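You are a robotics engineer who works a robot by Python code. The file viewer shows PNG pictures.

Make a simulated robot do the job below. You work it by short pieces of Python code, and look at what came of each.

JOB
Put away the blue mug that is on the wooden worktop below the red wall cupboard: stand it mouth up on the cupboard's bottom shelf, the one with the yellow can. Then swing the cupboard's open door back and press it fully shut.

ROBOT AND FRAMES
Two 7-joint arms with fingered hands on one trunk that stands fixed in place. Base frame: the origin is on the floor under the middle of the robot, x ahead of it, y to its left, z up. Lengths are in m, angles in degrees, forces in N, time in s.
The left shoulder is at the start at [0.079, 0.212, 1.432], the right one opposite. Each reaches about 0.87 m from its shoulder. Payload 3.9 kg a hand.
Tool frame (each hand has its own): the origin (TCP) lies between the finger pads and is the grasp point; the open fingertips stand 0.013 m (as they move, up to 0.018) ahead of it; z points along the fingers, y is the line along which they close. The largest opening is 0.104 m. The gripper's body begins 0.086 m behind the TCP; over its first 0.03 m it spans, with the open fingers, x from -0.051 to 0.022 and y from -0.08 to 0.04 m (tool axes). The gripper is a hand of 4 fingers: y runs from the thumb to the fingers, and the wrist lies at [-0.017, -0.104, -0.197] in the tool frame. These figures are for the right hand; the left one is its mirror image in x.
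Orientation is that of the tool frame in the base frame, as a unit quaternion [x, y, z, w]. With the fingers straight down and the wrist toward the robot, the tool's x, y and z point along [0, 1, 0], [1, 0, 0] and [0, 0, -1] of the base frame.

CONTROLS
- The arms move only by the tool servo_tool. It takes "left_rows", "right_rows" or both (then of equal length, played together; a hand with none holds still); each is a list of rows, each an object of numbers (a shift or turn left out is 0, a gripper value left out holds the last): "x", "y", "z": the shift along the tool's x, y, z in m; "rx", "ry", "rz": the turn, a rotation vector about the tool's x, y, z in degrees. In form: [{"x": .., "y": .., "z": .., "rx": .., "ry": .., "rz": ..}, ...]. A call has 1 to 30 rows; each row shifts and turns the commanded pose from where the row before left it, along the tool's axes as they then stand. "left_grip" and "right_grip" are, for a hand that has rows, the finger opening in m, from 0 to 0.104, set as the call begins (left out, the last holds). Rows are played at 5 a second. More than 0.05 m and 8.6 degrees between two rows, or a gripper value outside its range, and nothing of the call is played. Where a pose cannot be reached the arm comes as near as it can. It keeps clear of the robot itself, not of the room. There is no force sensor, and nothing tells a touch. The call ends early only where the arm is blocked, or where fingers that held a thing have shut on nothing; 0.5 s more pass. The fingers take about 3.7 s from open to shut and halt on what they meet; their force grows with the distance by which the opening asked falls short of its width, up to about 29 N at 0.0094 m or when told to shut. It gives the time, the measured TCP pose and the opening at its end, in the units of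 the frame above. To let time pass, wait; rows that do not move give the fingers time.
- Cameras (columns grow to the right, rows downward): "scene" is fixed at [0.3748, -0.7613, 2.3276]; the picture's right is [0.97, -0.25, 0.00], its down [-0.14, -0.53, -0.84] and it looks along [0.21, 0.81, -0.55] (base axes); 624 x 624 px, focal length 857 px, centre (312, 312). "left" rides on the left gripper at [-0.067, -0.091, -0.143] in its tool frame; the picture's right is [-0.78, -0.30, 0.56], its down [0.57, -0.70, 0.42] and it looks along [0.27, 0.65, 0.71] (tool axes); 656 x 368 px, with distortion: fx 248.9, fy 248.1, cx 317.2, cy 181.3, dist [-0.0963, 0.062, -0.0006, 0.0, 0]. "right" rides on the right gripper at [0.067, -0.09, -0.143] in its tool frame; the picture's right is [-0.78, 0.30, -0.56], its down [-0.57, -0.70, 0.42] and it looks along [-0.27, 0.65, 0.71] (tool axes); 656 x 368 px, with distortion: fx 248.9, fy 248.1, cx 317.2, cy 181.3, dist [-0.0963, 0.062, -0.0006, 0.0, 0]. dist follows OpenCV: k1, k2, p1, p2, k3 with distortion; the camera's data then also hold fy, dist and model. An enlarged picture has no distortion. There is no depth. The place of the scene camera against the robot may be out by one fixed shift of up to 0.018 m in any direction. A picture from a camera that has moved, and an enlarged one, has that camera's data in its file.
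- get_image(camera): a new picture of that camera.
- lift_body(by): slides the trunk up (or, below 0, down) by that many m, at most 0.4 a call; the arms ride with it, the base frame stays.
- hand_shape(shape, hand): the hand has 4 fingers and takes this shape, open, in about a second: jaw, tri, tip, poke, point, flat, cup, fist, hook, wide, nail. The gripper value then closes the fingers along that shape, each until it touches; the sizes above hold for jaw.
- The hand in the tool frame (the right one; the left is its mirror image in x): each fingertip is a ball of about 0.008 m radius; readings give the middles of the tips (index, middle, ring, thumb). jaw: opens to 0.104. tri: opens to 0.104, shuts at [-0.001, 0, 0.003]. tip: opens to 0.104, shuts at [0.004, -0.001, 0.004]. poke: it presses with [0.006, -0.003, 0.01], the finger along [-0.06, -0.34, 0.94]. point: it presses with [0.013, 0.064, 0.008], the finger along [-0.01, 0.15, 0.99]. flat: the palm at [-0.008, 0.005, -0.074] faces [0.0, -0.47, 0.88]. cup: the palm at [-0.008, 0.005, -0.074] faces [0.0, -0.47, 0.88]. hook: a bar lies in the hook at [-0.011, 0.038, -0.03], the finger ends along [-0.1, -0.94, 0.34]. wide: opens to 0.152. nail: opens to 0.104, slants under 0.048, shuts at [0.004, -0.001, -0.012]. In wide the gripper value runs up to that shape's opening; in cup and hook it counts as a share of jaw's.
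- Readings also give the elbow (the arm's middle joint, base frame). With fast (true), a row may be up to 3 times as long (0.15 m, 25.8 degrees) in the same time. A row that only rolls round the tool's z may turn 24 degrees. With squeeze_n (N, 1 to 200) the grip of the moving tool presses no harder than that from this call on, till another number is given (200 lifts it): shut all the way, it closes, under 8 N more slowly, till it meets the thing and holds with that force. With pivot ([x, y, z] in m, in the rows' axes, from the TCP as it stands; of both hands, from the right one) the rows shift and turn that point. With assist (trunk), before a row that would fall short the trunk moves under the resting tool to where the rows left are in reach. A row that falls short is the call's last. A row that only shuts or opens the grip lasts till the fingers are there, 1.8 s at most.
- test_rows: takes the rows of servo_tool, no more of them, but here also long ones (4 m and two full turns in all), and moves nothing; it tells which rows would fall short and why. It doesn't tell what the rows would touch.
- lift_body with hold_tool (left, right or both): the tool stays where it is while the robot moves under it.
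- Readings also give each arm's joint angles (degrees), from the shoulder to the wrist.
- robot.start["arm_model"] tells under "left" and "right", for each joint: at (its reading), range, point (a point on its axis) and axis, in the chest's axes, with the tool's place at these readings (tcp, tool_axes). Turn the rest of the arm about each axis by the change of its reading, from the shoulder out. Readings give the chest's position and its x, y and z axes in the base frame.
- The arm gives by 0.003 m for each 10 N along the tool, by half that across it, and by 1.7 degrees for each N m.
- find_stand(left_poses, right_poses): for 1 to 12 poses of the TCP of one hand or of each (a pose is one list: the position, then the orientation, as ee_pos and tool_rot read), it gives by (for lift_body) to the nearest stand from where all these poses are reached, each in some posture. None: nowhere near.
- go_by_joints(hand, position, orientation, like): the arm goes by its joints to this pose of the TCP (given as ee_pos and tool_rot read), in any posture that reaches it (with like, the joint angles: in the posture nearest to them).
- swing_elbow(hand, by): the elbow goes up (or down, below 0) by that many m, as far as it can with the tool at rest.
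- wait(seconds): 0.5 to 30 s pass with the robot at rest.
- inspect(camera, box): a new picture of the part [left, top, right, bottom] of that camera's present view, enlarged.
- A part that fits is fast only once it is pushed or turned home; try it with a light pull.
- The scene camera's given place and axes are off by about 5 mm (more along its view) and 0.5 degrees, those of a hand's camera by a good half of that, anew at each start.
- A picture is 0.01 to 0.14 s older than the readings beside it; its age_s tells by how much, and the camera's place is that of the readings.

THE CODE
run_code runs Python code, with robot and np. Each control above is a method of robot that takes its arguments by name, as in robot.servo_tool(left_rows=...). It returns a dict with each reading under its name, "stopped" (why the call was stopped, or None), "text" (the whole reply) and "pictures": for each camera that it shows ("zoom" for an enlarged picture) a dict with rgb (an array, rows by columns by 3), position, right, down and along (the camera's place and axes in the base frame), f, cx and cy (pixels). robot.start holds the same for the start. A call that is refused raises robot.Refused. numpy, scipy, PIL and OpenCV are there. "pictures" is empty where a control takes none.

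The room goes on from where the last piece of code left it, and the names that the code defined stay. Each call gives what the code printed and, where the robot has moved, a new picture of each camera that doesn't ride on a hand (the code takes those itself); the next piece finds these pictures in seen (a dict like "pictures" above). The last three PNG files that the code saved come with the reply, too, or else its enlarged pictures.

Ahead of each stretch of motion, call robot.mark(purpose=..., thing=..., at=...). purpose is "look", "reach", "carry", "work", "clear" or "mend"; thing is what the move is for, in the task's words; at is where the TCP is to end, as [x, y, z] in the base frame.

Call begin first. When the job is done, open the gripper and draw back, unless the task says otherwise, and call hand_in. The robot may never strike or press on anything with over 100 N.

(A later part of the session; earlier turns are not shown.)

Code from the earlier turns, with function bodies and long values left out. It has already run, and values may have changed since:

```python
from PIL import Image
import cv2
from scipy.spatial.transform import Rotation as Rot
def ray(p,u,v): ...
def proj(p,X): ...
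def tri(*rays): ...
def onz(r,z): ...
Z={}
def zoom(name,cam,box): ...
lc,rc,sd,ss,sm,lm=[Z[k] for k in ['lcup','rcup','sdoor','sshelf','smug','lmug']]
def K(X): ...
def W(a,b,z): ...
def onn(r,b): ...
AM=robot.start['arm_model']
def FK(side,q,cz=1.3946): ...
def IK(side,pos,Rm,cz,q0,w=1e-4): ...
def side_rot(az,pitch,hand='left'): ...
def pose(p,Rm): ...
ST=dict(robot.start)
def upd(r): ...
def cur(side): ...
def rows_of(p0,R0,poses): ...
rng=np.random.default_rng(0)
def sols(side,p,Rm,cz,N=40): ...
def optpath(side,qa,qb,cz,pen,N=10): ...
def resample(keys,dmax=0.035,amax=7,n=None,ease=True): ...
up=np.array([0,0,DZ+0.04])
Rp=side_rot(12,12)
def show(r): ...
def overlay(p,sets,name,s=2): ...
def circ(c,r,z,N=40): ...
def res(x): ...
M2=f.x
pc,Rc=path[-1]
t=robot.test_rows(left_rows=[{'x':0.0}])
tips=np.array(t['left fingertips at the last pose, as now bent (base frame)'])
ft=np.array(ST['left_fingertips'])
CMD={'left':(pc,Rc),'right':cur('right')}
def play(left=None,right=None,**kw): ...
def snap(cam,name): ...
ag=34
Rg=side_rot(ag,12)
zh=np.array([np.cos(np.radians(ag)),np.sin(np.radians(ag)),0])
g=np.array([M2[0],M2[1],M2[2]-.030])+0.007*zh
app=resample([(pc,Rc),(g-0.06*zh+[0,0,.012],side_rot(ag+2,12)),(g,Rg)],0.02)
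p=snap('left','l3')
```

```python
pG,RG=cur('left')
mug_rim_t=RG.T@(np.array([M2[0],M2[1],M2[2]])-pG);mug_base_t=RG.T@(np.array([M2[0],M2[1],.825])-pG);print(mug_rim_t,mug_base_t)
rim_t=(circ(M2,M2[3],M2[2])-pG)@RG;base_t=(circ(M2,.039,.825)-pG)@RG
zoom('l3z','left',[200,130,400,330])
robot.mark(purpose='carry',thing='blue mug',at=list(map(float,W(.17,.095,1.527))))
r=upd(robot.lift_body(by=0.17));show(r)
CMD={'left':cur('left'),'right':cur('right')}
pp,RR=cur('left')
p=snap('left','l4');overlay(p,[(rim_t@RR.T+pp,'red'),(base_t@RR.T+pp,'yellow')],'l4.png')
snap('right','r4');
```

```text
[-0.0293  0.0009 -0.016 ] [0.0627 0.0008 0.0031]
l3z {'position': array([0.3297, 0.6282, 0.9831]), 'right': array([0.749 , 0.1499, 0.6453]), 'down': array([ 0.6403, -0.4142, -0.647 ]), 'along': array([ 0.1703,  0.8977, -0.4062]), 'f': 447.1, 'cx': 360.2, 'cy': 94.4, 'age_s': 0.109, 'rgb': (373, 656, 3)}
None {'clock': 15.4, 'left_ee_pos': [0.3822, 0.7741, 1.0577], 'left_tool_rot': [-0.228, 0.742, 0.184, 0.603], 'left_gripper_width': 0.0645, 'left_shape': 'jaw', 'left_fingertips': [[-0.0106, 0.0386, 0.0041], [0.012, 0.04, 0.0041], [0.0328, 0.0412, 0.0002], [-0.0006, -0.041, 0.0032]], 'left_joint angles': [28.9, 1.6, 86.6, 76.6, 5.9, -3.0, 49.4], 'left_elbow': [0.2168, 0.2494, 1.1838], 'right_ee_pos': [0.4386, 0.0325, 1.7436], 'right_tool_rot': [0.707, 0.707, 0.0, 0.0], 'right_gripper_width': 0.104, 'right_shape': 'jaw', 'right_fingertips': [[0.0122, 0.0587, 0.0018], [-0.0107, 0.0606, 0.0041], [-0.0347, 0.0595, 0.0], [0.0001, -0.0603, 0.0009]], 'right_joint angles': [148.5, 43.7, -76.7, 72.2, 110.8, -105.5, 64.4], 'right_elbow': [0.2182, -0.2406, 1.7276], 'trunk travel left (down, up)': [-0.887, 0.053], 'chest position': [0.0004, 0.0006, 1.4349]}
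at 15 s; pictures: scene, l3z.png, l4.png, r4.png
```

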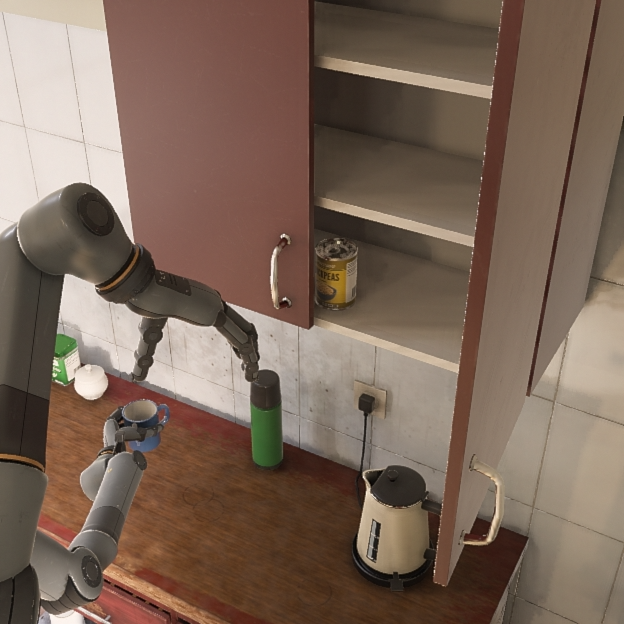

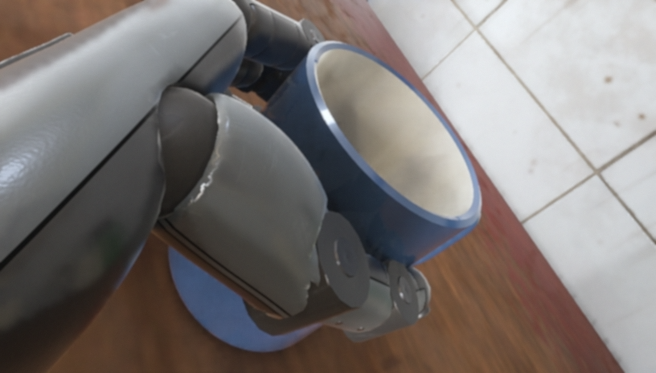

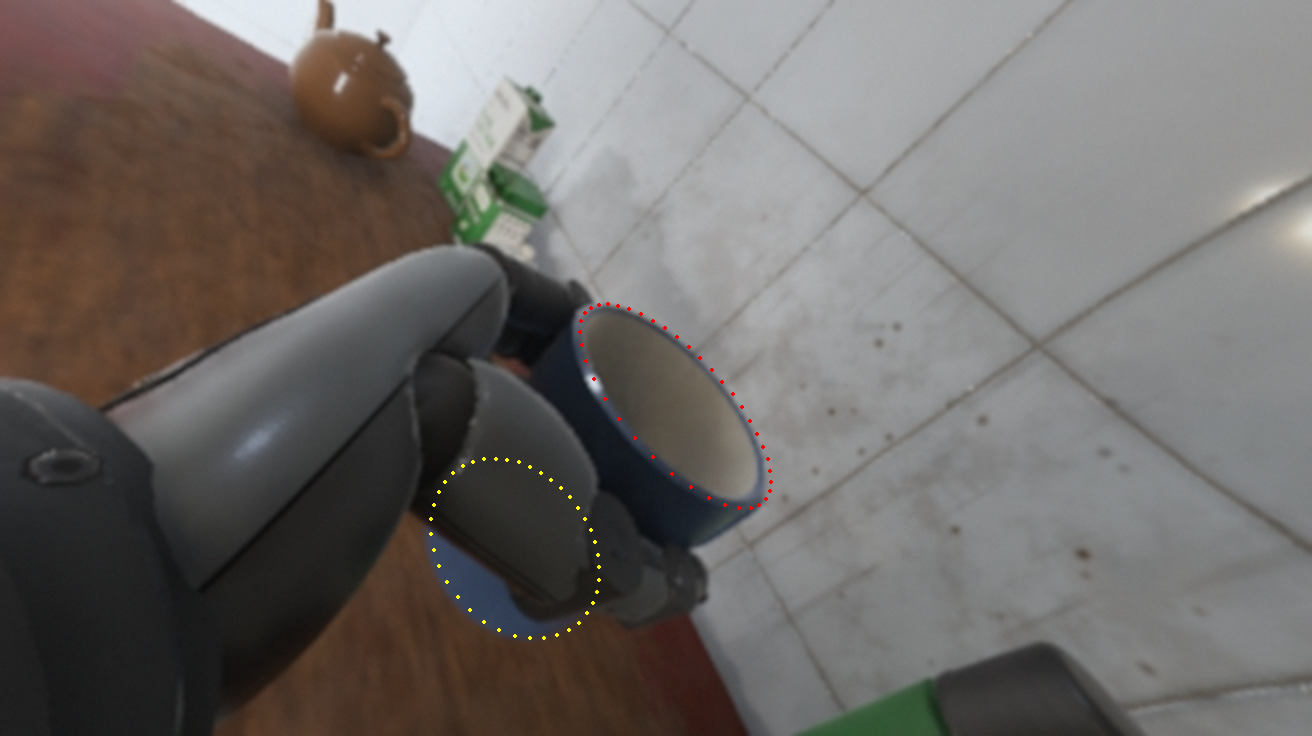

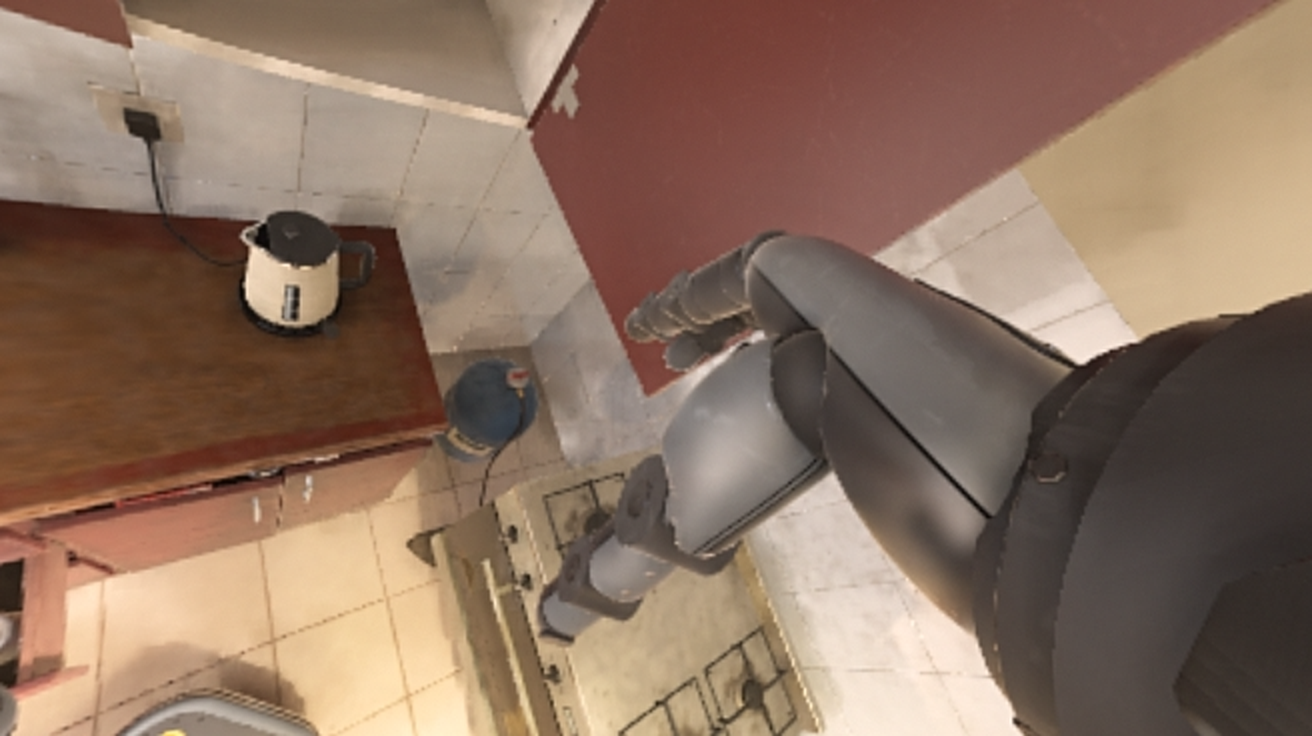

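```python
Rp=side_rot(12,12)
keys=[CMD['left'],(W(-.33,-.10,1.22),side_rot(22,12)),(W(-.18,-.14,1.40),side_rot(12,12)),(W(0.0,-.145,1.53),side_rot(7,12)),(W(.10,-.125,1.56),side_rot(8,12)),(W(.145,-.07,1.562),side_rot(11,12))]
path=resample(keys,0.036,6)
rest=[(W(.17,.10,1.55),Rp),(W(.17,.10,1.525),Rp)]
t=robot.test_rows(left_rows=rows_of(*CMD['left'],path+rest))['text'];print(len(path),t)
if t.startswith('every'):
    play(left=path)
    pp,RR=cur('left')
    def line(a,b,N=25):return np.linspace(W(*a),W(*b),N)
    model=np.vstack([line((0,.02,1.464),(.39,.02,1.464)),line((0,.02,1.687),(.39,.02,1.687)),line((0,0,1.446),(0,0,1.8)),line((0,0,1.446),(-.4,0,1.446)),line((-.3,.315,1.464),(.39,.315,1.464)),circ(W(.007,.087,0),.038,1.464)])
    p=snap('left','l5');overlay(p,[(rim_t@RR.T+pp,'red'),(base_t@RR.T+pp,'yellow'),(model,'cyan')],'l5.png')
    zoom('s5','scene',[260,190,460,390])
```

```text
26 every row is in reach
left fingertips at the last pose, as now bent (base frame): [[0.876, 0.471, 1.533], [0.872, 0.471, 1.512], [0.863, 0.47, 1.492], [0.89, 0.392, 1.523]]
None {'clock': 22.7, 'left_ee_pos': [0.7431, 0.331, 1.5624], 'left_tool_rot': [-0.072, 0.776, 0.058, 0.623], 'left_gripper_width': 0.0642, 'left_shape': 'jaw', 'left_fingertips': [[-0.0106, 0.0386, 0.0041], [0.012, 0.04, 0.0041], [0.0328, 0.0412, 0.0002], [-0.0011, -0.0409, 0.0028]], 'left_joint angles': [59.7, 26.2, -14.3, 81.0, -30.8, -89.5, 132.4], 'left_elbow': [0.3514, 0.291, 1.339], 'right_ee_pos': [0.4375, 0.0317, 1.7436], 'right_tool_rot': [0.707, 0.707, 0.0, 0.0], 'right_gripper_width': 0.104, 'right_shape': 'jaw', 'right_fingertips': [[0.0122, 0.0587, 0.0018], [-0.0107, 0.0606, 0.0041], [-0.0347, 0.0595, 0.0], [0.0001, -0.0603, 0.0009]], 'right_joint angles': [148.5, 43.7, -76.6, 72.1, 110.7, -105.5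, 64.4], 'right_elbow': [0.2182, -0.2406, 1.7276], "left joints allow a turn about the tool's z of": [360.0, -100.0], 'trunk travel left (down, up)': [-0.887, 0.053], 'chest position': [0.0002, 0.0001, 1.4351]}
left err [ 0.0044 -0.0002  0.0004] [-0.0731  0.4757 -0.3841]
s5 {'position': array([ 0.3748, -0.7613,  2.3276]), 'right': array([ 0.969 , -0.2471,  0.    ]), 'down': array([-0.1358, -0.5324, -0.8356]), 'along': array([ 0.2065,  0.8096, -0.5494]), 'f': 2674.5, 'cx': 162.2, 'cy': 380.6, 'age_s': 0.12, 'rgb': (624, 624, 3)}
at 23 s; pictures: scene, l5.png, s5.png
```

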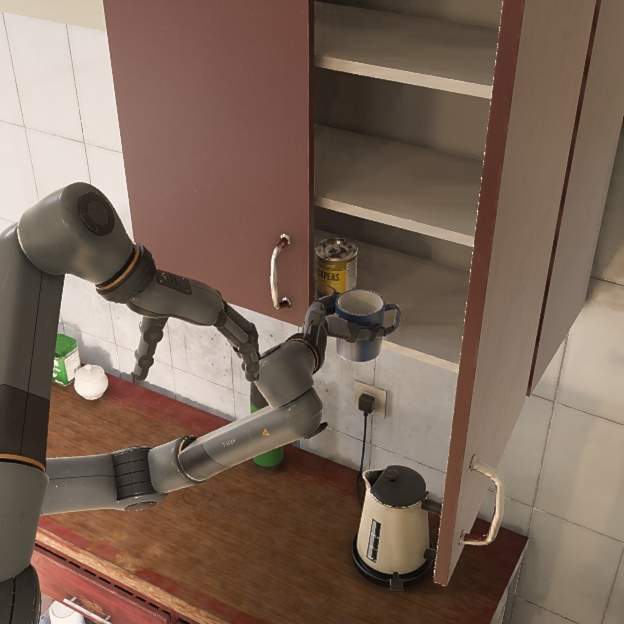

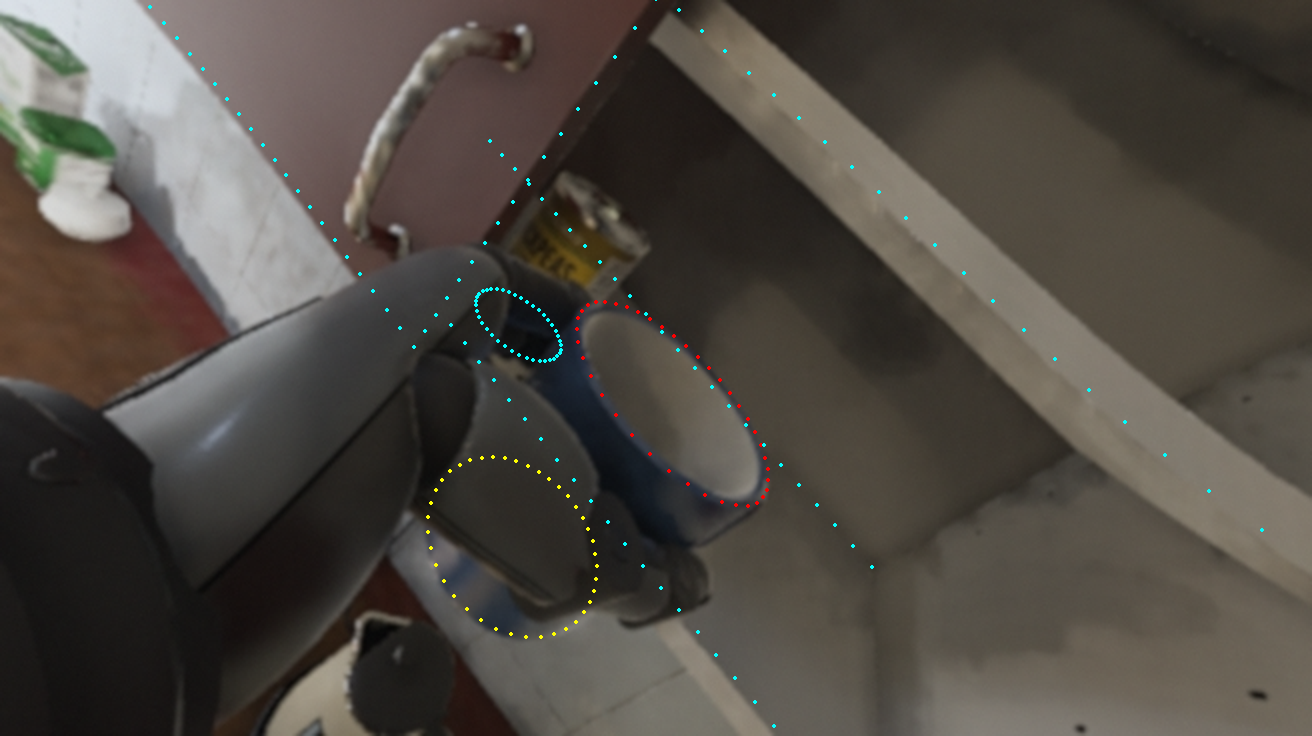

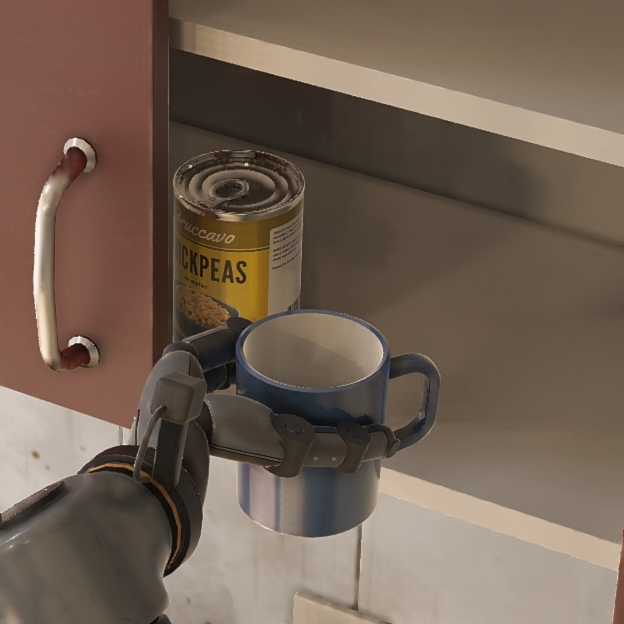

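```python
s5=Z['s5'];l5=Z['l5']
rimc=pp+RR@mug_rim_t
o,d=ray(s5,313,353);X=o+d*((rimc-o)@d);print('scene offset here',rimc-X)
o,d=ray(sm,270,219);X2=o+d*((M2[:3]-o)@d);print('scene offset at pick',M2[:3]-X2)
soff=rimc-X
def sh(p):q=dict(p);q['position']=p['position']+soff;return q
lz=zoom('l5z','left',[290,260,480,366])
rz=zoom('r5z','right',[0,0,280,158])
for nm,r in dict(scene1=ray(sh(ss),70,391),scene2=ray(sh(ss),478,524),l5=ray(l5,676/2,616/2),l5b=ray(l5,769/2,735/2),lc=ray(lc,364,59),lc2=ray(lc,283,290),rc=ray(rc,361,148),rc2=ray(rc,0,44)).items():
    print(nm,[K(onn(r,b_)).round(4) for b_ in(.01,.02,.03)])
print('shelf2')
for nm,r in dict(s2bL=ray(sh(ss),72,71),s2bR=ray(sh(ss),520,190),s2t=ray(sh(ss),72,46),l5=ray(l5,650/2,41/2),l5b=ray(l5,1080/2,452/2),l5t=ray(l5,672/2,14/2)).items():
    print(nm,[K(onn(r,b_)).round(4) for b_ in(.02,.04,.06)])
print('back corner',K(tri(ray(l5,878/2,568/2),ray(lc,200,113))[0]))
print('handle top',K(tri(ray(l5,520/2,46/2),ray(sh(s5),80,155),ray(lc,192,250))[0]),tri(ray(l5,520/2,46/2),ray(sh(s5),80,155),ray(lc,192,250))[1])
print('can top',K(tri(ray(l5,606/2,212/2),ray(sh(s5),239,183))[0]))
```

```text
scene offset here [0.0017 0.0013 0.0027]
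scene offset at pick [0.005  0.0001 0.0001]
l5z {'position': array([0.6369, 0.2177, 1.6576]), 'right': array([ 0.7534, -0.1611,  0.6375]), 'down': array([ 0.416 , -0.634 , -0.6518]), 'along': array([ 0.5092,  0.7563, -0.4107]), 'f': 823.1, 'cx': 94.8, 'cy': -264.1, 'age_s': 0.117, 'rgb': (373, 656, 3)}
r5z {'position': array([0.3475, 0.0993, 1.888 ]), 'right': array([ 0.2966, -0.7763,  0.5562]), 'down': array([-0.7012, -0.5724, -0.4251]), 'along': array([ 0.6483, -0.2639, -0.7142]), 'f': 561.8, 'cx': 725.8, 'cy': 424.9, 'age_s': 0.118, 'rgb': (373, 656, 3)}
scene1 [array([0.0082, 0.01  , 1.4723]), array([0.0023, 0.02  , 1.4646]), array([-0.0036,  0.03  ,  1.4568])]
scene2 [array([0.2864, 0.01  , 1.4737]), array([0.283, 0.02 , 1.466]), array([0.2796, 0.03  , 1.4582])]
l5 [array([0.2264, 0.01  , 1.4674]), array([0.2295, 0.02  , 1.4592]), array([0.2326, 0.03  , 1.451 ])]
l5b [array([0.3054, 0.01  , 1.4653]), array([0.312, 0.02 , 1.457]), array([0.3185, 0.03  , 1.4487])]
lc [array([0.3687, 0.01  , 1.4784]), array([0.3882, 0.02  , 1.4661]), array([0.4076, 0.03  , 1.4537])]
lc2 [array([0.0206, 0.01  , 1.4745]), array([0.0295, 0.02  , 1.462 ]), array([0.0383, 0.03  , 1.4496])]
rc [array([0.3775, 0.01  , 1.4764]), array([0.3841, 0.02  , 1.4694]), array([0.3906, 0.03  , 1.4623])]
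rc2 [array([0.1144, 0.01  , 1.4731]), array([0.1159, 0.02  , 1.466 ]), array([0.1175, 0.03  , 1.4588])]
shelf2
s2bL [array([0.0032, 0.02  , 1.6918]), array([-0.0086,  0.04  ,  1.6804]), array([-0.0204,  0.06  ,  1.669 ])]
s2bR [array([0.2846, 0.02  , 1.6917]), array([0.2778, 0.04  , 1.6803]), array([0.2711, 0.06  , 1.6688])]
s2t [array([0.0032, 0.02  , 1.708 ]), array([-0.0086,  0.04  ,  1.6969]), array([-0.0205,  0.06  ,  1.6858])]
l5 [array([-0.0028,  0.02  ,  1.6684]), array([-0.0157,  0.04  ,  1.6693]), array([-0.0286,  0.06  ,  1.6702])]
l5b [array([0.262 , 0.02  , 1.6691]), array([0.271, 0.04 , 1.67 ]), array([0.2799, 0.06  , 1.6709])]
l5t [array([-0.0018,  0.02  ,  1.6838]), array([-0.0146,  0.04  ,  1.686 ]), array([-0.0274,  0.06  ,  1.6881])]
back corner [0.3938 0.3148 1.4674]
handle top [-0.0425 -0.0052  1.626 ] [0.0019, 0.0015, 0.0014]
can top [0.0009 0.0978 1.571 ]
at 23 s; pictures: l5z.png, r5z.png
```

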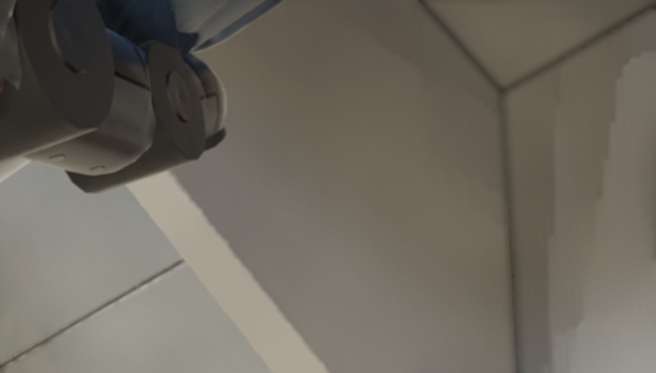

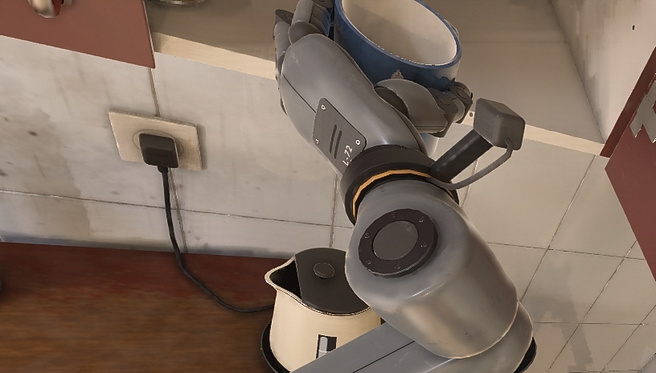

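```python
def base(side):
    t=robot.test_rows(**{side+'_rows':[{'x':0.0}]});tips=np.array(t[side+' fingertips at the last pose, as now bent (base frame)'])
    return (tips-np.array(ST[side+'_fingertips'])@cur(side)[1].T).mean(0)
print(base('left'),cur('left')[0],CMD['left'][0])
CMD['left']=((base('left')+cur('left')[0])/2,CMD['left'][1])
keys=[CMD['left'],(W(.16,.02,1.556),Rp),(W(.169,.085,1.547),Rp),(W(.17,.10,1.532),Rp)]
path=resample(keys,0.02,6)
play(left=path)
pp,RR=cur('left');print(K(pp))
p=zoom('l6z','left',[200,130,400,330]);overlay(p,[(rim_t@RR.T+pp,'red'),(base_t@RR.T+pp,'yellow'),(model,'cyan')],'l6z.png')
zoom('s6','scene',[310,230,450,370]);
```

```text
[0.7402 0.3294 1.5614] [0.7431 0.331  1.5624] [0.7387 0.3312 1.562 ]
None {'clock': 25.9, 'left_ee_pos': [0.8775, 0.4318, 1.5315], 'left_tool_rot': [-0.079, 0.773, 0.063, 0.626], 'left_gripper_width': 0.0618, 'left_shape': 'jaw', 'left_fingertips': [[-0.0101, 0.0379, 0.0044], [0.0109, 0.0391, 0.0044], [0.0328, 0.0412, 0.0002], [0.0003, -0.0407, 0.003]], 'left_joint angles': [82.2, 27.0, -20.8, 21.2, -29.2, -55.1, 150.8], 'left_elbow': [0.3768, 0.2575, 1.4485], 'right_ee_pos': [0.4377, 0.0311, 1.7432], 'right_tool_rot': [0.707, 0.707, 0.0, 0.0], 'right_gripper_width': 0.104, 'right_shape': 'jaw', 'right_fingertips': [[0.0122, 0.0587, 0.0018], [-0.0107, 0.0606, 0.0041], [-0.0347, 0.0595, 0.0], [0.0001, -0.0603, 0.0009]], 'right_joint angles': [148.5, 43.7, -76.6, 72.1, 110.7, -105.5, 64.4], 'right_elbow': [0.2182, -0.2406, 1.7276], "left joints allow a turn about the tool's z of": [90.0, -10.0], 'trunk travel left (down, up)': [-0.887, 0.053], 'chest position': [0.0008, 0.0003, 1.4351]}
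left err [ 0.0007 -0.0016 -0.0005] [-0.0858 -0.0123 -0.3994]
[0.1716 0.0994 1.5315]
l6z {'position': array([0.7724, 0.3177, 1.6273]), 'right': array([ 0.7508, -0.1466,  0.644 ]), 'down': array([ 0.4328, -0.6273, -0.6474]), 'along': array([ 0.4989,  0.7648, -0.4075]), 'f': 447.1, 'cx': 360.2, 'cy': 94.4, 'age_s': 0.112, 'rgb': (373, 656, 3)}
s6 {'position': array([ 0.3748, -0.7613,  2.3276]), 'right': array([ 0.969 , -0.2471,  0.    ]), 'down': array([-0.1358, -0.5324, -0.8356]), 'along': array([ 0.2065,  0.8096, -0.5494]), 'f': 3820.7, 'cx': 8.9, 'cy': 365.5, 'age_s': 0.115, 'rgb': (624, 624, 3)}
at 26 s; pictures: scene, l6z.png, s6.png
```

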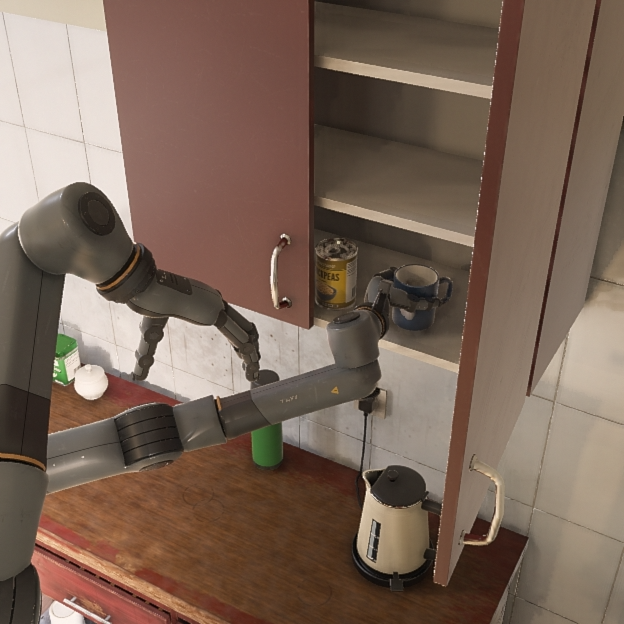

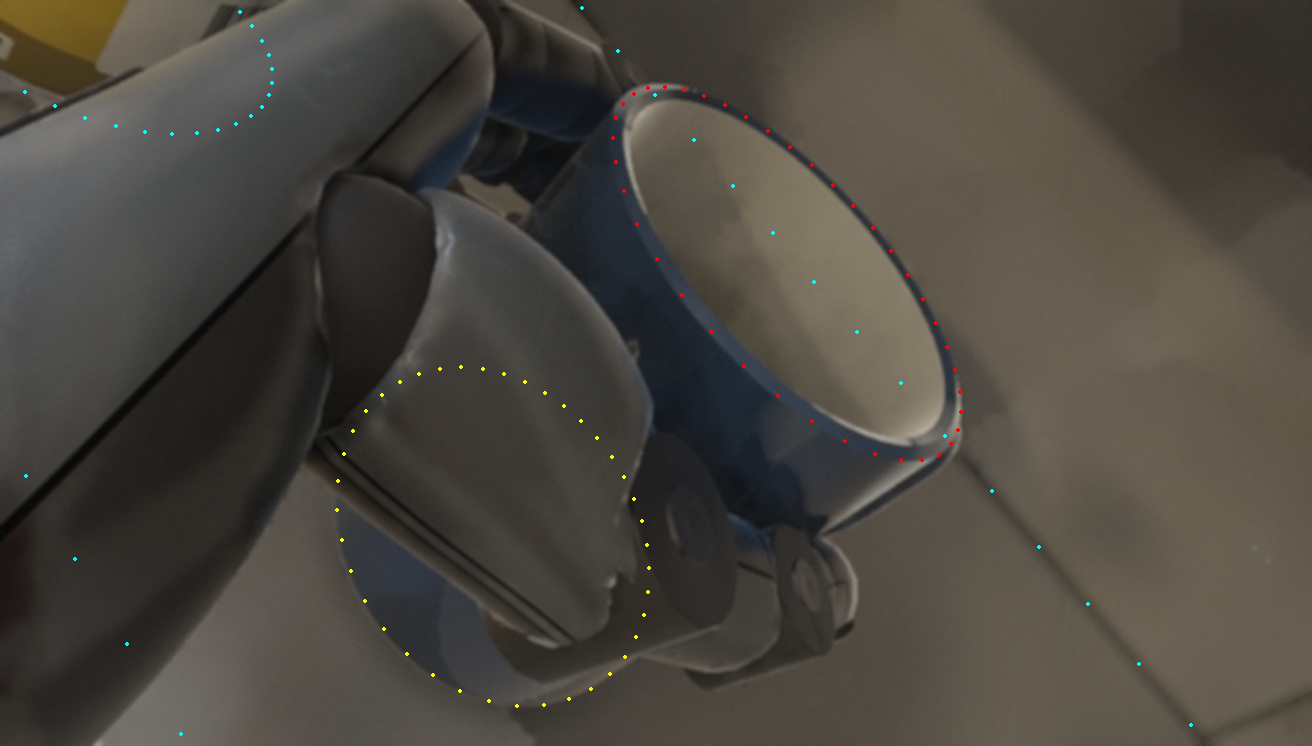

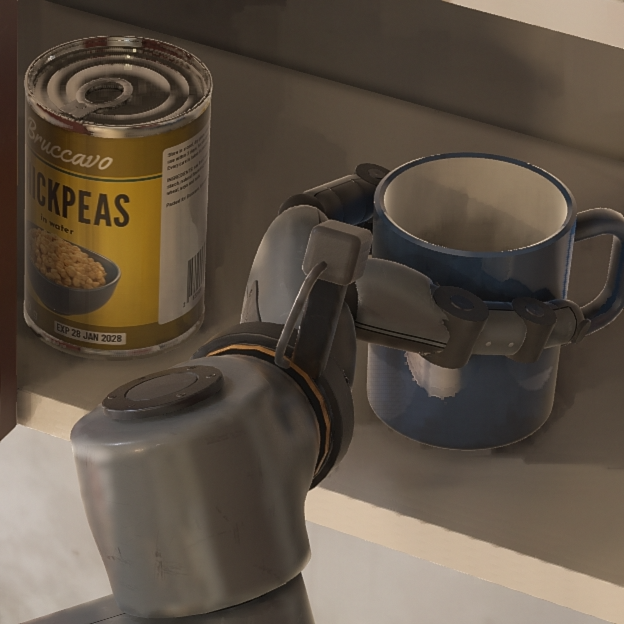

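```python
c=CMD['left']
play(left=[(c[0]-[0,0,d],c[1]) for d in(.003,.0055,.007)])
pp,RR=cur('left');print(K(pp))
p=zoom('l7z','left',[200,130,400,330]);overlay(p,[(rim_t@RR.T+pp,'red'),(base_t@RR.T+pp,'yellow'),(model,'cyan')],'l7z.png')
zoom('s7','scene',[310,230,450,370]);
def shift(a,b,box):
    x0,y0,x1,y1=box;A=cv2.cvtColor(a['rgb'],cv2.COLOR_RGB2GRAY);B=cv2.cvtColor(b['rgb'],cv2.COLOR_RGB2GRAY)
    m=cv2.matchTemplate(B,A[y0:y1,x0:x1],cv2.TM_CCOEFF_NORMED);_,v,_,l=cv2.minMaxLoc(m);return l[0]-x0,l[1]-y0,round(v,2)
print('mug',shift(Z['s6'],Z['s7'],(400,145,580,260)),'wrist',shift(Z['s6'],Z['s7'],(95,360,230,425)),'expected',proj(Z['s7'],pp-[0,0,.007])-proj(Z['s7'],pp))
print('in hand',shift(Z['l6z'],Z['l7z'],(340,100,470,235)))
```

```text
None {'clock': 27.0, 'left_ee_pos': [0.8766, 0.4306, 1.5258], 'left_tool_rot': [-0.079, 0.773, 0.066, 0.626], 'left_gripper_width': 0.0619, 'left_shape': 'jaw', 'left_fingertips': [[-0.0101, 0.0379, 0.0044], [0.0108, 0.0393, 0.0028], [0.0328, 0.0412, 0.0002], [-0.0014, -0.0412, 0.0033]], 'left_joint angles': [80.4, 27.3, -20.3, 23.6, -29.6, -55.8, 150.7], 'left_elbow': [0.378, 0.2626, 1.4462], 'right_ee_pos': [0.4377, 0.0315, 1.7433], 'right_tool_rot': [0.707, 0.707, 0.001, 0.0], 'right_gripper_width': 0.104, 'right_shape': 'jaw', 'right_fingertips': [[0.0122, 0.0587, 0.0018], [-0.0107, 0.0606, 0.0041], [-0.0347, 0.0595, 0.0], [0.0001, -0.0603, 0.0009]], 'right_joint angles': [148.5, 43.7, -76.6, 72.2, 110.7, -105.5, 64.4], 'right_elbow': [0.2182, -0.2406, 1.7276], "left joints allow a turn about the tool's z of": [90.0, -10.0], 'trunk travel left (down, up)': [-0.887, 0.053], 'chest position': [0.0005, -0.0003, 1.4353]}
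left err [-0.0002 -0.0028  0.0008] [ 0.1799  0.0156 -0.1842]
[0.1718 0.0979 1.5258]
l7z {'position': array([0.771 , 0.3159, 1.6203]), 'right': array([ 0.7514, -0.1484,  0.6428]), 'down': array([ 0.4324, -0.6252, -0.6497]), 'along': array([ 0.4984,  0.7662, -0.4057]), 'f': 447.1, 'cx': 360.2, 'cy': 94.4, 'age_s': 0.125, 'rgb': (373, 656, 3)}
s7 {'position': array([ 0.3748, -0.7613,  2.3276]), 'right': array([ 0.969 , -0.2471,  0.    ]), 'down': array([-0.1358, -0.5324, -0.8356]), 'along': array([ 0.2065,  0.8096, -0.5494]), 'f': 3820.7, 'cx': 8.9, 'cy': 365.5, 'age_s': 0.128, 'rgb': (624, 624, 3)}
mug (-5, 12, 0.96) wrist (-6, 16, 0.89) expected [[-1.2339 14.9819]]
in hand (1, -2, 0.99)
at 27 s; pictures: scene, l7z.png, s7.png
```

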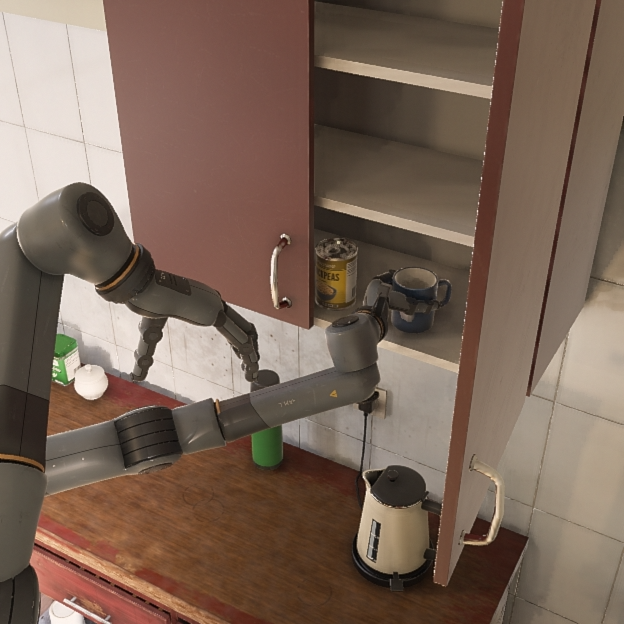

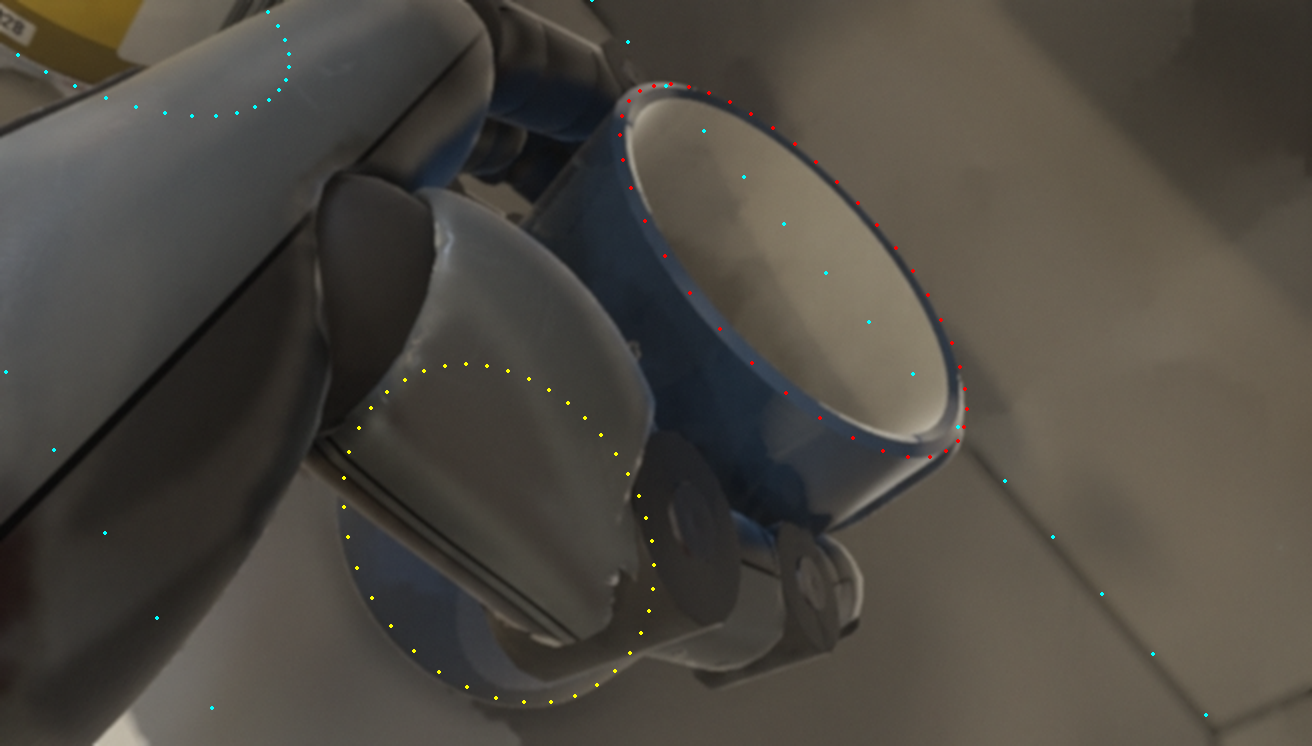

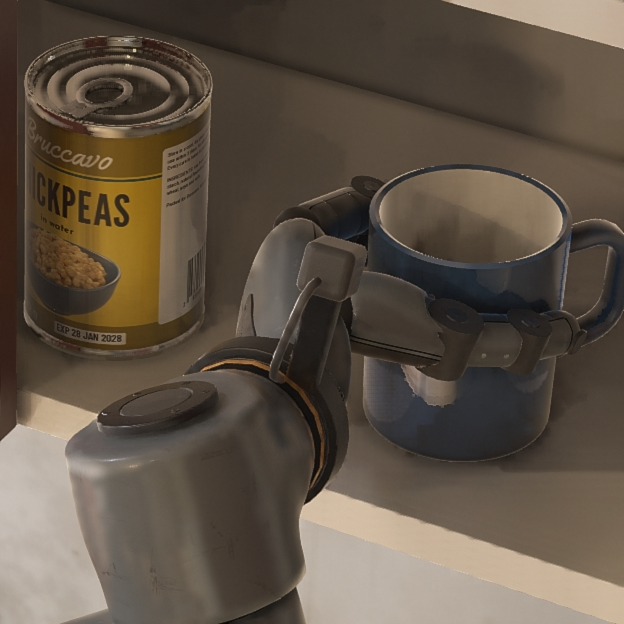

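```python
robot.mark(purpose='clear',thing='blue mug',at=list(map(float,W(.13,-.07,1.55))))
play(left=[CMD['left']],left_grip=0.104)
zoom('s8','scene',[310,230,450,370]);print('mug',shift(Z['s7'],Z['s8'],(400,155,580,270)))
zoom('l8z','left',[200,130,400,330])
zoom('r8','right',[230,30,400,215]);
```

```text
None {'clock': 29.3, 'left_ee_pos': [0.8764, 0.4318, 1.5244], 'left_tool_rot': [-0.079, 0.772, 0.064, 0.627], 'left_gripper_width': 0.0977, 'left_shape': 'jaw', 'left_fingertips': [[-0.0118, 0.0584, 0.0034], [0.0111, 0.0596, 0.004], [0.0354, 0.0597, 0.0007], [0.0, -0.0602, 0.0009]], 'left_joint angles': [80.5, 27.2, -20.3, 23.3, -29.5, -55.7, 150.8], 'left_elbow': [0.3771, 0.2613, 1.4447], 'right_ee_pos': [0.4378, 0.0316, 1.7433], 'right_tool_rot': [0.707, 0.707, 0.0, 0.0], 'right_gripper_width': 0.104, 'right_shape': 'jaw', 'right_fingertips': [[0.0122, 0.0587, 0.0018], [-0.0107, 0.0606, 0.0041], [-0.0347, 0.0595, 0.0], [0.0001, -0.0603, 0.0009]], 'right_joint angles': [148.5, 43.7, -76.6, 72.1, 110.7, -105.5, 64.4], 'right_elbow': [0.2182, -0.2406, 1.7276], "left joints allow a turn about the tool's z of": [90.0, -10.0], 'trunk travel left (down, up)': [-0.887, 0.053], 'chest position': [0.0006, -0.0002, 1.4352]}
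left err [-0.0004 -0.0016 -0.0006] [ 0.0196 -0.1634 -0.326 ]
s8 {'position': array([ 0.3748, -0.7613,  2.3276]), 'right': array([ 0.969 , -0.2471,  0.    ]), 'down': array([-0.1358, -0.5324, -0.8356]), 'along': array([ 0.2065,  0.8096, -0.5494]), 'f': 3820.7, 'cx': 8.9, 'cy': 365.5, 'age_s': 0.112, 'rgb': (624, 624, 3)}
mug (0, 0, 0.97)
l8z {'position': array([0.7707, 0.3178, 1.6196]), 'right': array([ 0.7524, -0.1463,  0.6423]), 'down': array([ 0.4311, -0.628 , -0.6479]), 'along': array([ 0.4981,  0.7644, -0.4095]), 'f': 447.1, 'cx': 360.2, 'cy': 94.4, 'age_s': 0.127, 'rgb': (373, 656, 3)}
r8 {'position': array([0.3474, 0.0989, 1.8881]), 'right': array([ 0.2965, -0.7765,  0.556 ]), 'down': array([-0.7013, -0.5722, -0.4252]), 'along': array([ 0.6484, -0.2638, -0.7142]), 'f': 485.6, 'cx': 332.4, 'cy': 306.1, 'age_s': 0.123, 'rgb': (373, 656, 3)}
at 31 s; pictures: scene, s8.png, l8z.png, r8.png
```

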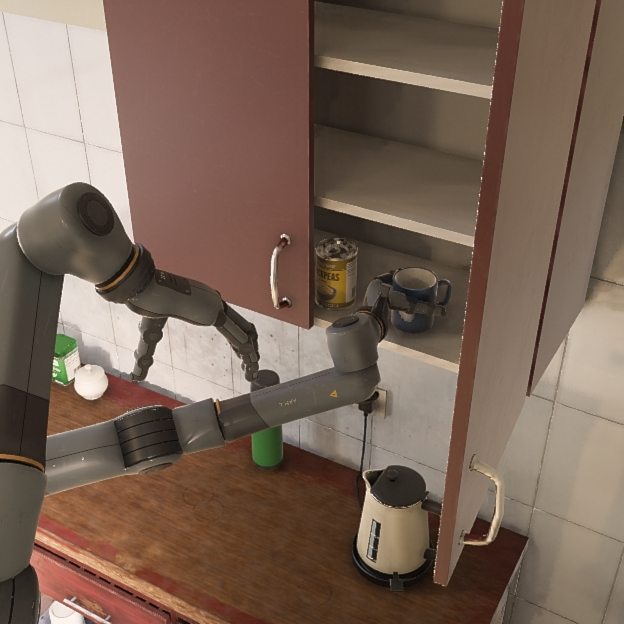

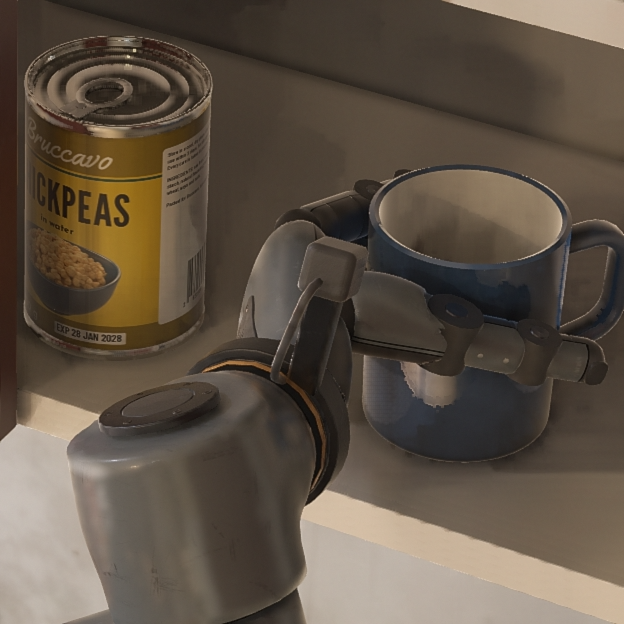

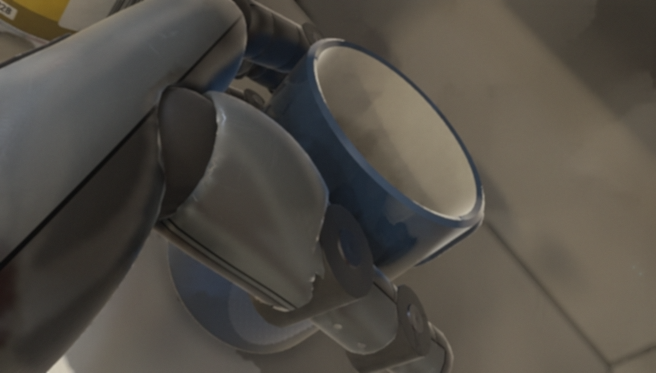

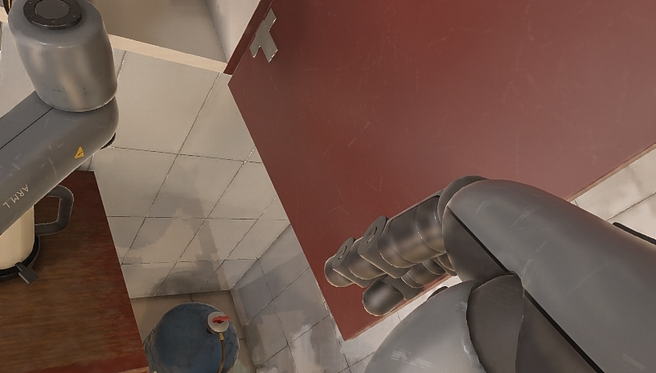

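```python
from scipy.optimize import minimize
lo,hi=np.array(AM['right']['range']).T
for cz_ in(1.435,1.485):
  for nm,tip in(('open',[-.011,.06,.004]),('flat',[-.011,.105,-.019]),('shut',[-.011,.008,.004])):
    for tgt in((.11,1.53),(.06,1.70)):
        def f(q):
            p,Rm,_=FK('right',q,cz_);k=K(p+Rm@tip);return -k[1]+100*((k[0]-tgt[0])**2+(k[2]-tgt[1])**2)
        s=min((minimize(f,rng.uniform(lo,hi),bounds=list(zip(lo,hi))) for _ in range(4)),key=lambda s:s.fun)
        p,Rm,_=FK('right',s.x,cz_);print(cz_,nm,tgt,(K(p+Rm@tip)+[0,.008,0]).round(3),s.x.round())
sdh=sh(sd)
for nm,r in dict(freeIn=ray(sdh,95,571),freeOut=ray(sdh,132,584),dhinge=ray(sdh,354,62),r8=ray(Z['r8'],344,341),r8h=ray(Z['r8'],227,84)).items():print(nm,K(onz(r,1.448)))
print(K(tri(ray(sdh,95,571),ray(Z['r8'],344,341))[0]))
```

```text
1.435 open (0.11, 1.53) [ 0.11  -0.013  1.53 ] [ 112.  -16. -101.   15.   89.    2. -172.]
1.435 open (0.06, 1.7) [ 0.06  -0.04   1.699] [119. -14. -51.  16.  89.  -0. 118.]
1.435 flat (0.11, 1.53) [0.11  0.007 1.53 ] [106. -17. -50.  20.  91.  -0.  95.]
1.435 flat (0.06, 1.7) [ 0.06  -0.021  1.699] [120. -14. -58.  20.  90.  -0.  95.]
1.435 shut (0.11, 1.53) [ 0.11  -0.042  1.53 ] [ 115.  -17. -131.   15.   89.   -8.  172.]
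1.435 shut (0.06, 1.7) [ 0.06  -0.068  1.699] [ 122.  -13.  -74.   18.   90.   -0. -101.]
1.485 open (0.11, 1.53) [ 0.11  -0.009  1.53 ] [105. -17. -76.  16.  90.   0. 119.]
1.485 open (0.06, 1.7) [ 0.06  -0.028  1.699] [114. -22.  14.  15.  90.   0. 119.]
1.485 flat (0.11, 1.53) [0.11  0.004 1.53 ] [ 100.  -20.  -26.   14.   96.   13. -172.]
1.485 flat (0.06, 1.7) [ 0.06  -0.018  1.699] [ 112.  -18.   21.    7. -164.   -8.   27.]
1.485 shut (0.11, 1.53) [ 0.11  -0.036  1.53 ] [ 107.  -17.  -89.   18.   90.    0. -101.]
1.485 shut (0.06, 1.7) [ 0.06  -0.056  1.699] [ 127.  -17. -147.   18.   89.   -0. -101.]
freeIn [ 0.426  -0.3989  1.448 ]
freeOut [ 0.4431 -0.397   1.448 ]
dhinge [0.406  0.0051 1.448 ]
r8 [ 0.4284 -0.3904  1.448 ]
r8h [0.3911 0.0102 1.448 ]
[ 0.4265 -0.3935  1.4468]
at 31 s; pictures: none, as the robot has not moved
```

```python
H=np.array([.405,.002]);PH0=95.3
def doorpt(phi,r,off,z):
    f=np.radians(phi);k=H+r*np.array([-np.cos(f),-np.sin(f)])+off*np.array([np.sin(f),-np.cos(f)]);return W(k[0],k[1],z)
TIP=np.array([0,.06,.003]);ZR=1.715
def rpose(phi,r,off,az,pt=0):
    Rm=side_rot(az,pt,'right');return doorpt(phi,r,off,ZR)-Rm@TIP,Rm
def azr(phi):return np.interp(phi,[12,50,96],[76,84,88])
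czn=1.435;qr0=np.array(ST['right_joint angles'])
pre=rpose(PH0,.44,.04,88)
for q,e in sols('right',*pre,czn,20):print(q.round(),e.round(2))
print()
for q,e in sols('right',*rpose(14,.365,.008,azr(14)),czn,12):print(q.round(),e.round(2))
```

```text
[ 70.  30.  16.  85.  71. -78.  74.] [ 0.36 -0.31  1.4 ]
[ 67.  46.   2.  86.  87. -65.  77.] [ 0.33 -0.37  1.42]
[  70.   40.    9.   62.  -92.   70. -126.] [ 0.35 -0.35  1.42]
[ 67.  49.  -1.  86.  90. -62.  77.] [ 0.33 -0.38  1.43]
[  70.   53.  -11.   63.  -70.   59. -128.] [ 0.32 -0.39  1.44]
[ 87.   6.  46.  83.  38. -99.  59.] [ 0.38 -0.18  1.45]
[  95.    1.   58.   81.   26. -103.   51.] [ 0.37 -0.15  1.48]
[  78.   71.  -44.   68.  -35.   44. -139.] [ 0.28 -0.43  1.5 ]
[ 107.   -2.   74.   78.   10. -105.   41.] [ 0.36 -0.12  1.53]
[  92.   78.  -70.   73.  -11.   38. -152.] [ 0.25 -0.44  1.54]
[ 88.  79. -48.  83. 138. -38.  61.] [ 0.25 -0.45  1.54]
[ 101.   81.  -84.   76.    1.   36. -159.] [ 0.24 -0.44  1.56]
[ -66.  142.   76.   65.   18.   40. -168.] [ 0.23 -0.41  1.58]
[ 140.   76. -140.   84.   47.   39.  172.] [ 0.21 -0.41  1.65]
[145.  15. 147.  84. 126.  91. 168.] [ 0.27 -0.15  1.68]
[148.  23. 147.  64. -64. -83.   5.] [ 0.25 -0.19  1.7 ]

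[107. -22. -12.  39.  -2. -43. 127.] [ 0.29 -0.01  1.5 ]
[121.   3. -73.  49.  36. -35. 165.] [ 0.32 -0.08  1.58]
[135.   3. -93.  29. -88.  23. -47.] [ 0.28 -0.06  1.62]
at 31 s; pictures: none, as the robot has not moved
```

```python
HP=np.array([[.012,.06,.003],[-.035,.06,0],[0,-.06,0],[0,.06,-.06],[-.04,.06,-.06],[0,-.055,-.05],[.067,-.09,-.143],[-.017,-.104,-.197],[-.01,0,-.1]]);HR=np.array([.009,.009,.01,.015,.015,.018,.02,.06,.03])
def doordist(X,phi):
    k=K(X);f=np.radians(phi);d=k[:2]-H;r=d@[-np.cos(f),-np.sin(f)];o=d@[np.sin(f),-np.cos(f)]
    return np.linalg.norm([max(0,r-.402,-r),max(0,o,-.018-o),max(0,1.446-k[2])])
def clear(ps,phi,side='right'):
    hp=HP*([1,1,1] if side=='right' else [-1,1,1])
    return np.array([doordist(ps[0]+ps[1]@h,phi) for h in hp])-HR
qr1,e=IK('right',*pre,czn,np.array([67,46,2,86,87,-65,77.]),w=1e-3)
Q=optpath('right',qr0,qr1,czn,lambda f:20*np.maximum(0,.05-clear(f,PH0)),N=8)
for q in Q:
    f=FK('right',q,czn);print(q.round(),f[0].round(2),clear(f,PH0).min().round(3),f[2][5].round(2))
rk=[cur('right')]+[FK('right',q,czn)[:2] for q in Q[1:-1]]+[pre,rpose(PH0,.39,.035,88),rpose(PH0,.368,.025,88)]
sw=[rpose(f,.365,.008,azr(f)) for f in np.linspace(PH0,14,9)]
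for ps,f in zip(sw,np.linspace(PH0,14,9)):print(round(f),clear(ps,f).round(3))
print(robot.test_rows(right_rows=rows_of(*rk[0],rk[1:]+sw))['text'])
c=CMD['left'];zl=np.array([np.cos(np.radians(12)),np.sin(np.radians(12)),0])
lk=[c,(c[0]-.045*zl+[0,0,.006],Rp),(W(.138,.0,1.538),Rp),(W(.135,-.07,1.535),Rp)]
lk2=[(W(.135,-.10,1.47),side_rot(14,10)),(W(.14,-.10,1.36),side_rot(18,4)),(W(.145,-.09,1.29),side_rot(20,0))]
lk3=[(W(.165,-.115,1.40),side_rot(25,0)),(W(.17,-.10,1.51),side_rot(30,0)),(W(.16,0.0,1.51),side_rot(30,0))]
print(robot.test_rows(left_rows=rows_of(*c,lk[1:]+lk2+lk3))['text'])
```

```text
[ 148.   44.  -77.   72.  111. -106.   64.] [0.44 0.03 1.75] 0.209 [0.33 0.01 1.94]
[ 138.   50.  -66.   74.  107. -103.   66.] [0.47 0.   1.75] 0.164 [ 0.37 -0.05  1.94]
[ 128.   54.  -55.   76.  103. -100.   68.] [ 0.5  -0.03  1.75] 0.127 [ 0.4  -0.12  1.93]
[117.  58. -44.  78. 100. -97.  70.] [ 0.53 -0.06  1.75] 0.099 [ 0.43 -0.18  1.91]
[106.  60. -33.  80.  98. -92.  71.] [ 0.55 -0.09  1.75] 0.079 [ 0.45 -0.24  1.89]
[ 95.  60. -23.  82.  95. -87.  73.] [ 0.58 -0.12  1.75] 0.056 [ 0.47 -0.29  1.85]
[ 84.  58. -13.  84.  93. -81.  74.] [ 0.6  -0.15  1.74] 0.049 [ 0.49 -0.33  1.81]
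[ 74.  54.  -4.  85.  90. -73.  76.] [ 0.63 -0.16  1.73] 0.046 [ 0.52 -0.35  1.76]
[ 67.  46.   2.  86.  87. -65.  77.] [ 0.66 -0.17  1.71] 0.046 [ 0.55 -0.36  1.7 ]
95 [-0.001  0.001  0.067  0.033  0.033  0.064  0.15   0.162  0.055]
85 [-0.001  0.001  0.065  0.039  0.039  0.066  0.153  0.163  0.058]
75 [-0.001  0.001  0.065  0.045  0.045  0.07   0.155  0.166  0.063]
65 [-0.001  0.002  0.066  0.05   0.05   0.072  0.158  0.17   0.068]
55 [-0.001  0.002  0.07   0.054  0.054  0.075  0.163  0.175  0.073]
44 [-0.001  0.002  0.073  0.056  0.056  0.078  0.167  0.18   0.079]
34 [-0.001  0.002  0.074  0.056  0.056  0.082  0.172  0.185  0.084]
24 [-0.001  0.002  0.077  0.055  0.055  0.086  0.177  0.19   0.09 ]
14 [-0.001  0.002  0.08   0.053  0.053  0.091  0.182  0.195  0.094]
every row is in reach
right fingertips at the last pose, as now bent (base frame): [[0.655, 0.379, 1.728], [0.656, 0.38, 1.705], [0.655, 0.376, 1.681], [0.538, 0.405, 1.716]]
every row is in reach
left fingertips at the last pose, as now bent (base frame): [[0.771, 0.422, 1.521], [0.771, 0.422, 1.498], [0.767, 0.421, 1.474], [0.828, 0.318, 1.509]]
at 34 s; pictures: scene
```

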